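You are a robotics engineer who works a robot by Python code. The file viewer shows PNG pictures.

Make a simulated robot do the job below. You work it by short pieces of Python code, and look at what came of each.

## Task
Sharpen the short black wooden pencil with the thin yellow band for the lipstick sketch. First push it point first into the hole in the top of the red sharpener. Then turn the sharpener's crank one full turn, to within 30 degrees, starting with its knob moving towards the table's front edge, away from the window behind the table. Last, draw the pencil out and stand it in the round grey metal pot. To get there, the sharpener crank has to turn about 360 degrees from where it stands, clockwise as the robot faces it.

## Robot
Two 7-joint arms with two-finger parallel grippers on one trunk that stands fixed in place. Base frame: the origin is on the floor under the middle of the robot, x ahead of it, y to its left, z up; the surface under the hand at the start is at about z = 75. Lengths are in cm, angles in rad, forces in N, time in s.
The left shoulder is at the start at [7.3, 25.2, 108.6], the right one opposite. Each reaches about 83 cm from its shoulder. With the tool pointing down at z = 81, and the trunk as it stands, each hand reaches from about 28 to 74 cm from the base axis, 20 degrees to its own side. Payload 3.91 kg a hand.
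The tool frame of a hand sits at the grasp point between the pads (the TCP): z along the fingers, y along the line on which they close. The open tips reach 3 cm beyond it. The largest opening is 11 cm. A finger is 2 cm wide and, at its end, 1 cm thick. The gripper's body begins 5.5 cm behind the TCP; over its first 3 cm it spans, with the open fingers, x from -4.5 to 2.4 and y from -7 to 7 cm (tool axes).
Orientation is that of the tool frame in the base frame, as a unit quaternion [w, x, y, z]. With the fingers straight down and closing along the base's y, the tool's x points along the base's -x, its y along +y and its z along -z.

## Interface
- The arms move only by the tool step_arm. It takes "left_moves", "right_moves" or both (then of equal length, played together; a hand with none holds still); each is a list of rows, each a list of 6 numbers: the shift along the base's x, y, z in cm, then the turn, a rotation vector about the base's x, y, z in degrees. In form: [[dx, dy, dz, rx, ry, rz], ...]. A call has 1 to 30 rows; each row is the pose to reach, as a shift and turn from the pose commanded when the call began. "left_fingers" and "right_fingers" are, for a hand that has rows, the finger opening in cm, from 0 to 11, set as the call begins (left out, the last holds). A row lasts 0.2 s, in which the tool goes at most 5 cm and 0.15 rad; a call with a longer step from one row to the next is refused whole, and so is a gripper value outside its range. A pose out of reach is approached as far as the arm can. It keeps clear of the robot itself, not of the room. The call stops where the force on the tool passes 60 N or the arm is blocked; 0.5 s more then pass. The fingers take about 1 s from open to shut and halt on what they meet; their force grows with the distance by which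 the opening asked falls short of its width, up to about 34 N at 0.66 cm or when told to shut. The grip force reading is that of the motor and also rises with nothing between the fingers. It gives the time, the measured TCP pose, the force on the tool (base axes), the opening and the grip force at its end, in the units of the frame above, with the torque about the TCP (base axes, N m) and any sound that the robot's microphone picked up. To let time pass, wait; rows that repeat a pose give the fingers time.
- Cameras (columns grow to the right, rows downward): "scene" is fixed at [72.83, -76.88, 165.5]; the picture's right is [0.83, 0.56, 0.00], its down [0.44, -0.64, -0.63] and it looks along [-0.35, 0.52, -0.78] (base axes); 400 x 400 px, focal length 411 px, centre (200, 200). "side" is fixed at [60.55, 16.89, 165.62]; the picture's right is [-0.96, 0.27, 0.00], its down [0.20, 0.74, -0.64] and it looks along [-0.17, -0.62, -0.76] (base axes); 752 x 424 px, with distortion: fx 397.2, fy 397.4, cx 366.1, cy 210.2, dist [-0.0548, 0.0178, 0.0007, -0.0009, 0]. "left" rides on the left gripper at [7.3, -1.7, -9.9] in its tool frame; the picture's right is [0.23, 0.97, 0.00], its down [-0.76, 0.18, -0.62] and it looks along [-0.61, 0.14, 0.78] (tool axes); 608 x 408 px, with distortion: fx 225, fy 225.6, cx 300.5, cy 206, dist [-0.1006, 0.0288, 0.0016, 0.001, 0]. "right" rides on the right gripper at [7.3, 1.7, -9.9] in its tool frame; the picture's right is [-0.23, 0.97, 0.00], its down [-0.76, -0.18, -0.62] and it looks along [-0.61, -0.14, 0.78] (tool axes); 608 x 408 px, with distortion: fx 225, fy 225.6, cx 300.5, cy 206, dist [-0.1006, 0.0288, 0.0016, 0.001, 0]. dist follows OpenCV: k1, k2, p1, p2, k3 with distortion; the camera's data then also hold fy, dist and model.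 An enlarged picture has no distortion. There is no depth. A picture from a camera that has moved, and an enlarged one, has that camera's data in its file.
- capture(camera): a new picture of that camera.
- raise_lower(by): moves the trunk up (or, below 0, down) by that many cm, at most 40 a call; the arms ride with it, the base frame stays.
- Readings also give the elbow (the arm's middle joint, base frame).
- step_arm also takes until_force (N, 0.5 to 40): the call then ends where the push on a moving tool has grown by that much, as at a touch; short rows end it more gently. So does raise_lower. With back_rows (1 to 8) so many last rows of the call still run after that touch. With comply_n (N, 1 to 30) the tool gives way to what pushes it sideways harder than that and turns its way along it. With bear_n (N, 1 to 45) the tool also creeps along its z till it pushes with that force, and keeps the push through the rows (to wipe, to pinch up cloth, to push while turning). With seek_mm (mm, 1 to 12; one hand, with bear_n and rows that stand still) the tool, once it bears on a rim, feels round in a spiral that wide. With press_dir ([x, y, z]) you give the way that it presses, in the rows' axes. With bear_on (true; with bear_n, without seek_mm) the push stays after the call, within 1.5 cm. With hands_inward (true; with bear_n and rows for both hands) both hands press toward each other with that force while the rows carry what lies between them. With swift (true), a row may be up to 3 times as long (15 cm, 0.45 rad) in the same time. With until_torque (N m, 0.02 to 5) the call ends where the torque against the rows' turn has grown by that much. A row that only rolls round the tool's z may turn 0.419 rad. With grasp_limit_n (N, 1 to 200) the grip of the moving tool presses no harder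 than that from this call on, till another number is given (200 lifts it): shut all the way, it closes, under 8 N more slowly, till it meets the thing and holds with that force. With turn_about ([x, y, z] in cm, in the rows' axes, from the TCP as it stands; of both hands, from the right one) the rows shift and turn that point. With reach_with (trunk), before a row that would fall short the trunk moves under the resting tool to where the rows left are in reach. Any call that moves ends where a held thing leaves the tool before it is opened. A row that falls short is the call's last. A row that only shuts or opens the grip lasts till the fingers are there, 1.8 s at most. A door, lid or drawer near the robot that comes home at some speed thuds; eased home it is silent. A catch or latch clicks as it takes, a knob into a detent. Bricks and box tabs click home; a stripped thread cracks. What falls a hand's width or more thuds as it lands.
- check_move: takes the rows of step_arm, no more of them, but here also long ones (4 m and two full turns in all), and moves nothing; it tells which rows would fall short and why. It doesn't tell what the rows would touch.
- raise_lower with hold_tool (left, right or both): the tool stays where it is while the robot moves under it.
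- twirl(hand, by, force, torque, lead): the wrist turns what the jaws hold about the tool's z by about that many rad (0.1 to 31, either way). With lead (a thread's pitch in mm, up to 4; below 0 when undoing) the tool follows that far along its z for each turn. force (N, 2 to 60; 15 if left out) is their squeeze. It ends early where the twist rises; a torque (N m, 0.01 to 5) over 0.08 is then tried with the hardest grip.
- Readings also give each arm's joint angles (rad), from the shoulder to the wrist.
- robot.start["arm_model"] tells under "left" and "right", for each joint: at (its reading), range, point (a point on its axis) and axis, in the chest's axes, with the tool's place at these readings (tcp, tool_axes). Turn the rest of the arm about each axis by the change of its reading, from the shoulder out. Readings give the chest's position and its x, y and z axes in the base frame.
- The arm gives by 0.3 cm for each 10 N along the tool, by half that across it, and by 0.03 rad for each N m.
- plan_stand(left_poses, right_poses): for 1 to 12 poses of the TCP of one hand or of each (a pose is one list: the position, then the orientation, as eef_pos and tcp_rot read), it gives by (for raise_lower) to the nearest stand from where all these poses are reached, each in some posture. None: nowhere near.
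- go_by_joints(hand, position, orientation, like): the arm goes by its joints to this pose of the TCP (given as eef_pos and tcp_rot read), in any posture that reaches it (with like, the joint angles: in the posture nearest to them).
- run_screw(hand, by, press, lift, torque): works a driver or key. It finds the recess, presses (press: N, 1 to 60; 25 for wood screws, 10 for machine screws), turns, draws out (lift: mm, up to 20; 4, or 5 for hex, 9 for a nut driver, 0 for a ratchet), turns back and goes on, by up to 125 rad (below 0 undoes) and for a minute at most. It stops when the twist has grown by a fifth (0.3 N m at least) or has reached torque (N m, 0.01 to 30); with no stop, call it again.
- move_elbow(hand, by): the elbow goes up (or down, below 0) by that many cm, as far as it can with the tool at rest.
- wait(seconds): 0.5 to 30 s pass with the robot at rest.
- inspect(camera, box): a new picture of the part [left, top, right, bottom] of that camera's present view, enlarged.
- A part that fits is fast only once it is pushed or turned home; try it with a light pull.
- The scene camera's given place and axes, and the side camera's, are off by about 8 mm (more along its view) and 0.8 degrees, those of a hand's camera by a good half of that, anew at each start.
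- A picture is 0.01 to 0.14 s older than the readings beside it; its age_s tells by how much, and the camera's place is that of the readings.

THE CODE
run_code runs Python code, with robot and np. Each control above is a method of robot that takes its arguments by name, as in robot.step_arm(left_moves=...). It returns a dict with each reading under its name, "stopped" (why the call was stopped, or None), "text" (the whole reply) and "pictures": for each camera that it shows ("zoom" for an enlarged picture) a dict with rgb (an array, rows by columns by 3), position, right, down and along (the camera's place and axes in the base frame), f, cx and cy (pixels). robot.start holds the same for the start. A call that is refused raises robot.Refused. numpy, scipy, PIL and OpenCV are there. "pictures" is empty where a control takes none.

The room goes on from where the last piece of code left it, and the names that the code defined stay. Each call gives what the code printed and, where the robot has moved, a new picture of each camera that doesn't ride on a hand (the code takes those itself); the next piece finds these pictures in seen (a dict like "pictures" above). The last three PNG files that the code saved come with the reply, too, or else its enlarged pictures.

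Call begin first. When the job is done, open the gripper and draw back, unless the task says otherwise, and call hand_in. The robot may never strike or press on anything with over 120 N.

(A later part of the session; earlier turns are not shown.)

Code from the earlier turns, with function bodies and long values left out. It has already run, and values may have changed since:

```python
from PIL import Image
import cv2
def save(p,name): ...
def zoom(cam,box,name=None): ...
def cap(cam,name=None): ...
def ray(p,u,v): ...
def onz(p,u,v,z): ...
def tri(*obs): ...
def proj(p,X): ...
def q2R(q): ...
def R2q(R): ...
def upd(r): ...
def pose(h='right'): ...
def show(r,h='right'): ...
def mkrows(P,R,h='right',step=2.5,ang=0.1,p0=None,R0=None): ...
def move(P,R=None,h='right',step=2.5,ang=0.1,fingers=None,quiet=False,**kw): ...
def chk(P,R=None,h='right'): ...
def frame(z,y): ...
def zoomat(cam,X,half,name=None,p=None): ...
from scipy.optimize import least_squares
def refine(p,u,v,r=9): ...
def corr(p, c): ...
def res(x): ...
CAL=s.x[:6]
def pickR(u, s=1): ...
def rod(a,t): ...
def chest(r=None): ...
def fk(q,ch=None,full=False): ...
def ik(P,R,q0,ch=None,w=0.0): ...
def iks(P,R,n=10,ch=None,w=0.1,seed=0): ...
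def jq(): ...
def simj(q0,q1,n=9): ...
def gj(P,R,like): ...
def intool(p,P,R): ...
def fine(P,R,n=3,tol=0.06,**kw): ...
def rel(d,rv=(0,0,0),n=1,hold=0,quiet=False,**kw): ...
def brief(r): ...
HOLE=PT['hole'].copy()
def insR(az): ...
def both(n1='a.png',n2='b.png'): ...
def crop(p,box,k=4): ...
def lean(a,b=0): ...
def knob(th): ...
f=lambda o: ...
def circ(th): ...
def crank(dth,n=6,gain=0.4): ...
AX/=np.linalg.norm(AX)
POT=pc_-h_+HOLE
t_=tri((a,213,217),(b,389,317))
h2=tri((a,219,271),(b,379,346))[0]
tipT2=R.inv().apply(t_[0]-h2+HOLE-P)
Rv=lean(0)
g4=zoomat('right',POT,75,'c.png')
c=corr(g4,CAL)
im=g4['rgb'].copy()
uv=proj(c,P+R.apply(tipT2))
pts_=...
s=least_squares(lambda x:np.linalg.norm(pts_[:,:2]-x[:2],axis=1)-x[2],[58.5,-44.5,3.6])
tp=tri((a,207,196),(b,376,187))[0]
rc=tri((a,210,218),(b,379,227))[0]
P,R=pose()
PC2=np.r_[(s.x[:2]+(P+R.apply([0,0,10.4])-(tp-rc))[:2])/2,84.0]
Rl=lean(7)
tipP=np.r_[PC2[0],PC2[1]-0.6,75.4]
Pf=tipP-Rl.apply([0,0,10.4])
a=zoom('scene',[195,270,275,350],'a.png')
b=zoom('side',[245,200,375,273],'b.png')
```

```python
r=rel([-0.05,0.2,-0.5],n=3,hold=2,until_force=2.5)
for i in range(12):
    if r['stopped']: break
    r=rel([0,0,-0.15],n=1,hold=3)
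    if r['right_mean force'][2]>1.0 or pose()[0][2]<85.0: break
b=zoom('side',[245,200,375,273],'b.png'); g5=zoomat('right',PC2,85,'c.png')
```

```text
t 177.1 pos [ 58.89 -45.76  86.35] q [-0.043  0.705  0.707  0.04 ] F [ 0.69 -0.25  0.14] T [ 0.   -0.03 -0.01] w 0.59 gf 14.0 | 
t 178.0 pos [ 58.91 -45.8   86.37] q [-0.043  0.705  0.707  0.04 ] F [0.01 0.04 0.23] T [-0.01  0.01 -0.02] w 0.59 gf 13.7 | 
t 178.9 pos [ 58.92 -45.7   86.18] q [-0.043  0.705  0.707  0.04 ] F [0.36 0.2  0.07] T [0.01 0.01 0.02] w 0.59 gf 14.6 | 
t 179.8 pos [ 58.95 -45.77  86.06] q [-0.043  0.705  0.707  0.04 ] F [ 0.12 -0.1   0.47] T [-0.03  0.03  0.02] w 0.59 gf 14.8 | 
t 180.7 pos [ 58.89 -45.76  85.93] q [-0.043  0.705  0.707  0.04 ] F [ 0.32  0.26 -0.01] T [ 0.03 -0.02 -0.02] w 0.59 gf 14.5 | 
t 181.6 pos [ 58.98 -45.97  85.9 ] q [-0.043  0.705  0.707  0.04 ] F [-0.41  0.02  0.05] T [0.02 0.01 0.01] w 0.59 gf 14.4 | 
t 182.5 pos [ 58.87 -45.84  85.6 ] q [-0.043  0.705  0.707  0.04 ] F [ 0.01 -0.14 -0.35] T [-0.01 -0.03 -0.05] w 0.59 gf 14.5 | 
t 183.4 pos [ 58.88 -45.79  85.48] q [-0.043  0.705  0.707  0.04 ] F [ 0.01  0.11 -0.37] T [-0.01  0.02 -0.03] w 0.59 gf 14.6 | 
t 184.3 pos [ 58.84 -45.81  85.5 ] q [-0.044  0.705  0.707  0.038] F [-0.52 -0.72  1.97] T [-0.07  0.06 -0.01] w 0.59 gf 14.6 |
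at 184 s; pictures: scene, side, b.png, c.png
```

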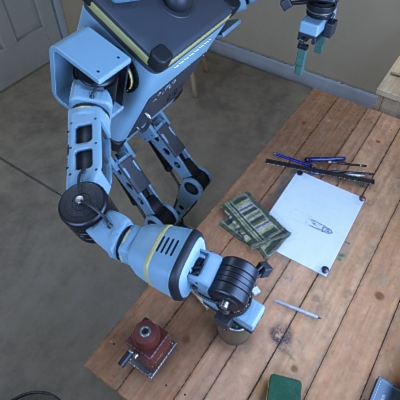

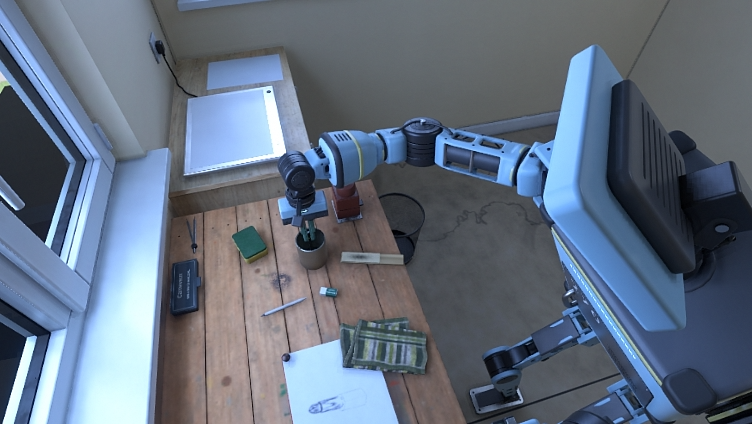

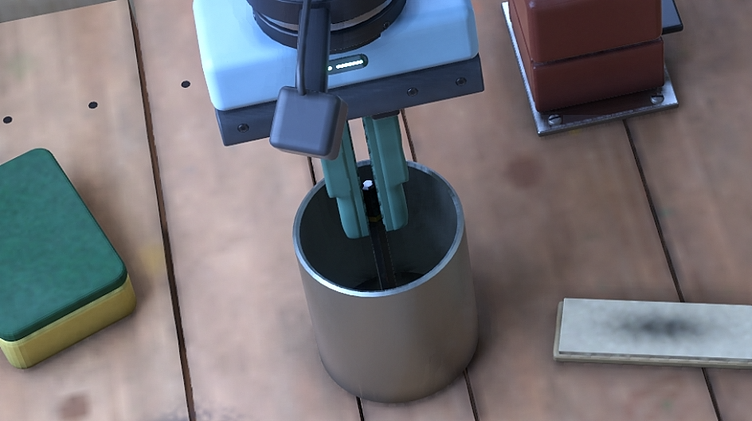

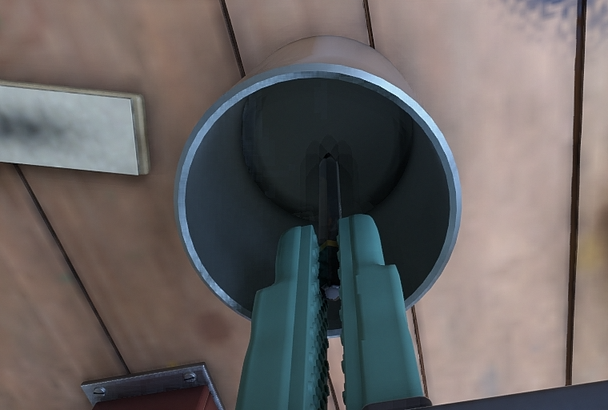

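```python
r=rel([0,0,0],hold=6,right_fingers=1.4)
g6=zoomat('right',PC2,85,'a.png')
r=rel([0,0.2,4.5],n=9,hold=1,until_force=5)
b=zoom('side',[245,200,375,273],'b.png'); g7=zoomat('right',PC2,85,'c.png')
```

```text
t 186.1 pos [ 58.94 -45.78  85.36] q [-0.044  0.705  0.707  0.038] F [-0.16 -0.05  0.31] T [-0.01  0.01  0.  ] w 1.45 gf 0.1 | 
t 188.3 pos [ 58.8  -45.55  89.71] q [-0.043  0.705  0.707  0.04 ] F [ 0.2 -0.4 -0.2] T [0.02 0.   0.  ] w 1.45 gf 0.0 |
at 188 s; pictures: scene, side, a.png, b.png, c.png
```

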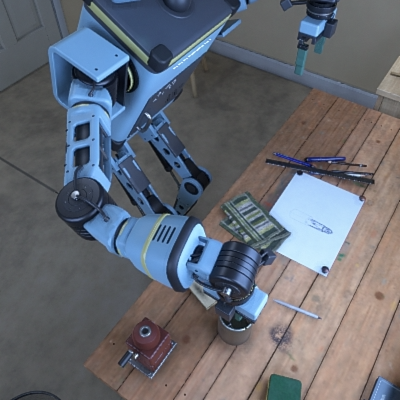

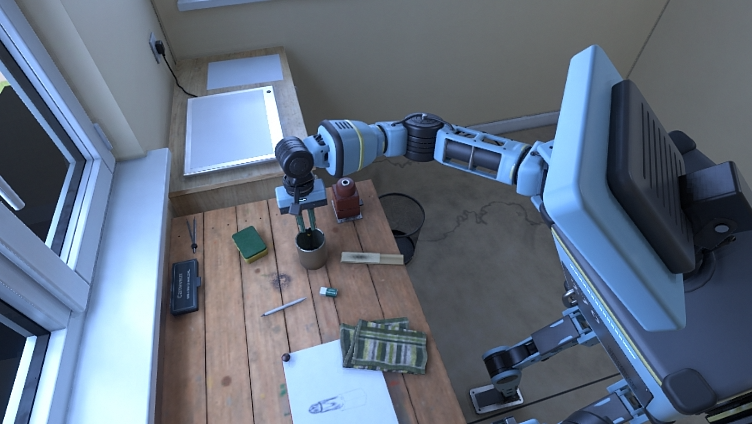

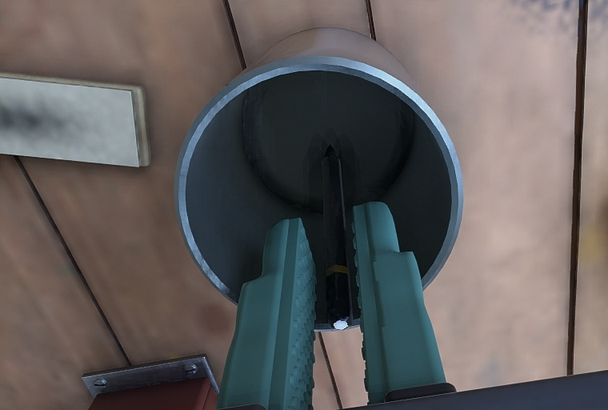

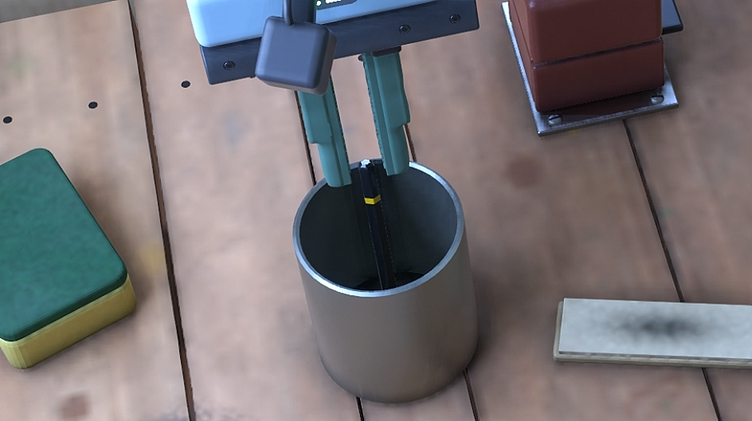

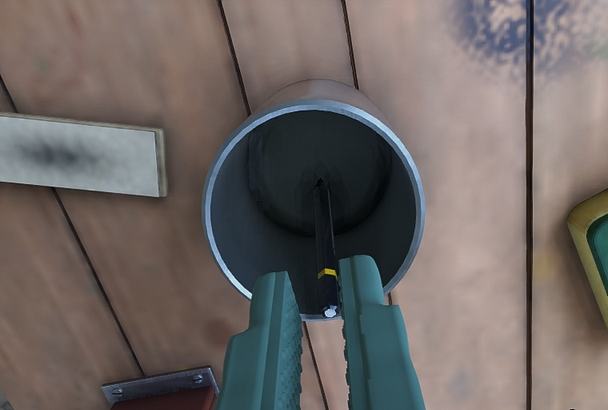

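```python
rel([0,0,8],n=5)
move([46,-42,104],Rv,step=1.5,fingers=11)
r=upd(robot.wait(seconds=4))
b=zoom('side',[240,150,400,280],'b.png'); a=zoom('scene',[100,270,280,400],'a.png')
now=cap('scene')['rgb']; st=robot.start['pictures']['scene']['rgb']
Image.fromarray(np.hstack([st,now])).save('c.png')
```

```text
t 189.9 pos [ 58.67 -45.68  97.5 ] q [-0.043  0.705  0.707  0.04 ] F [-0.5 -0.6  0.4] T [-0.01 -0.02  0.01] w 1.45 gf 0.0 | 
t 192.2 stop None | pos [ 46.02 -42.06 104.34] q [-0.001  0.709  0.705  0.002] F [ 0.5  0.2 -0.2] T [ 0.01 -0.01  0.  ] w 10.99 gf 0.1
   joints [ 2.094  1.218 -1.152  1.801  1.674 -1.974  2.18 ] elbow [ 21.19 -55.59 110.98] chest [  5.38   0.07 110.59]
   > right joints allow a turn about the tool's z of: [0.698, -5.061]
   > stops so far: 1
at 196 s; pictures: scene, side, b.png, a.png, c.png
```

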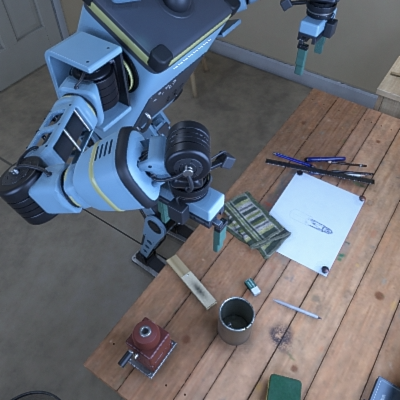

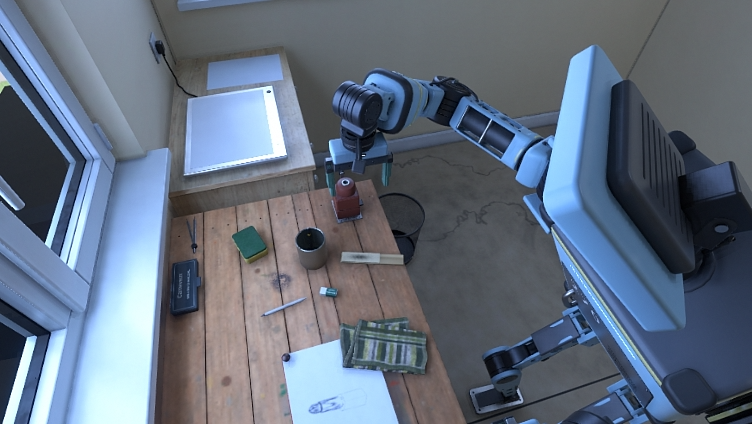

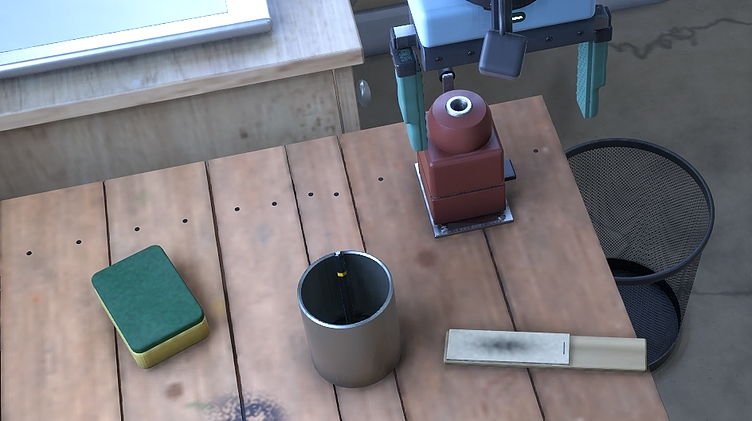

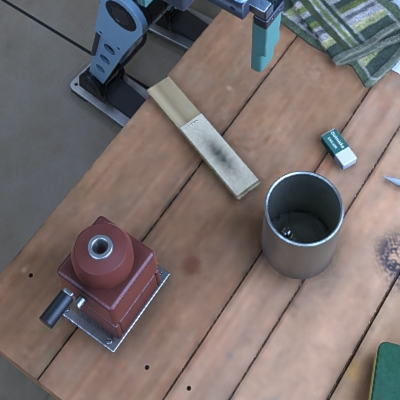

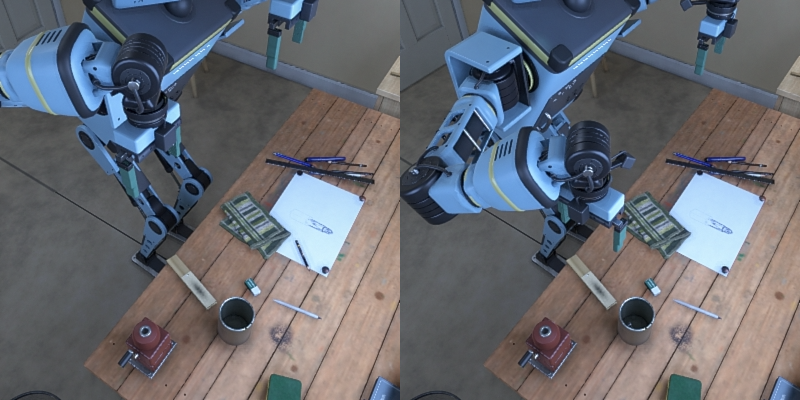

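Request:
hand_in()

```text
Handed in.
```

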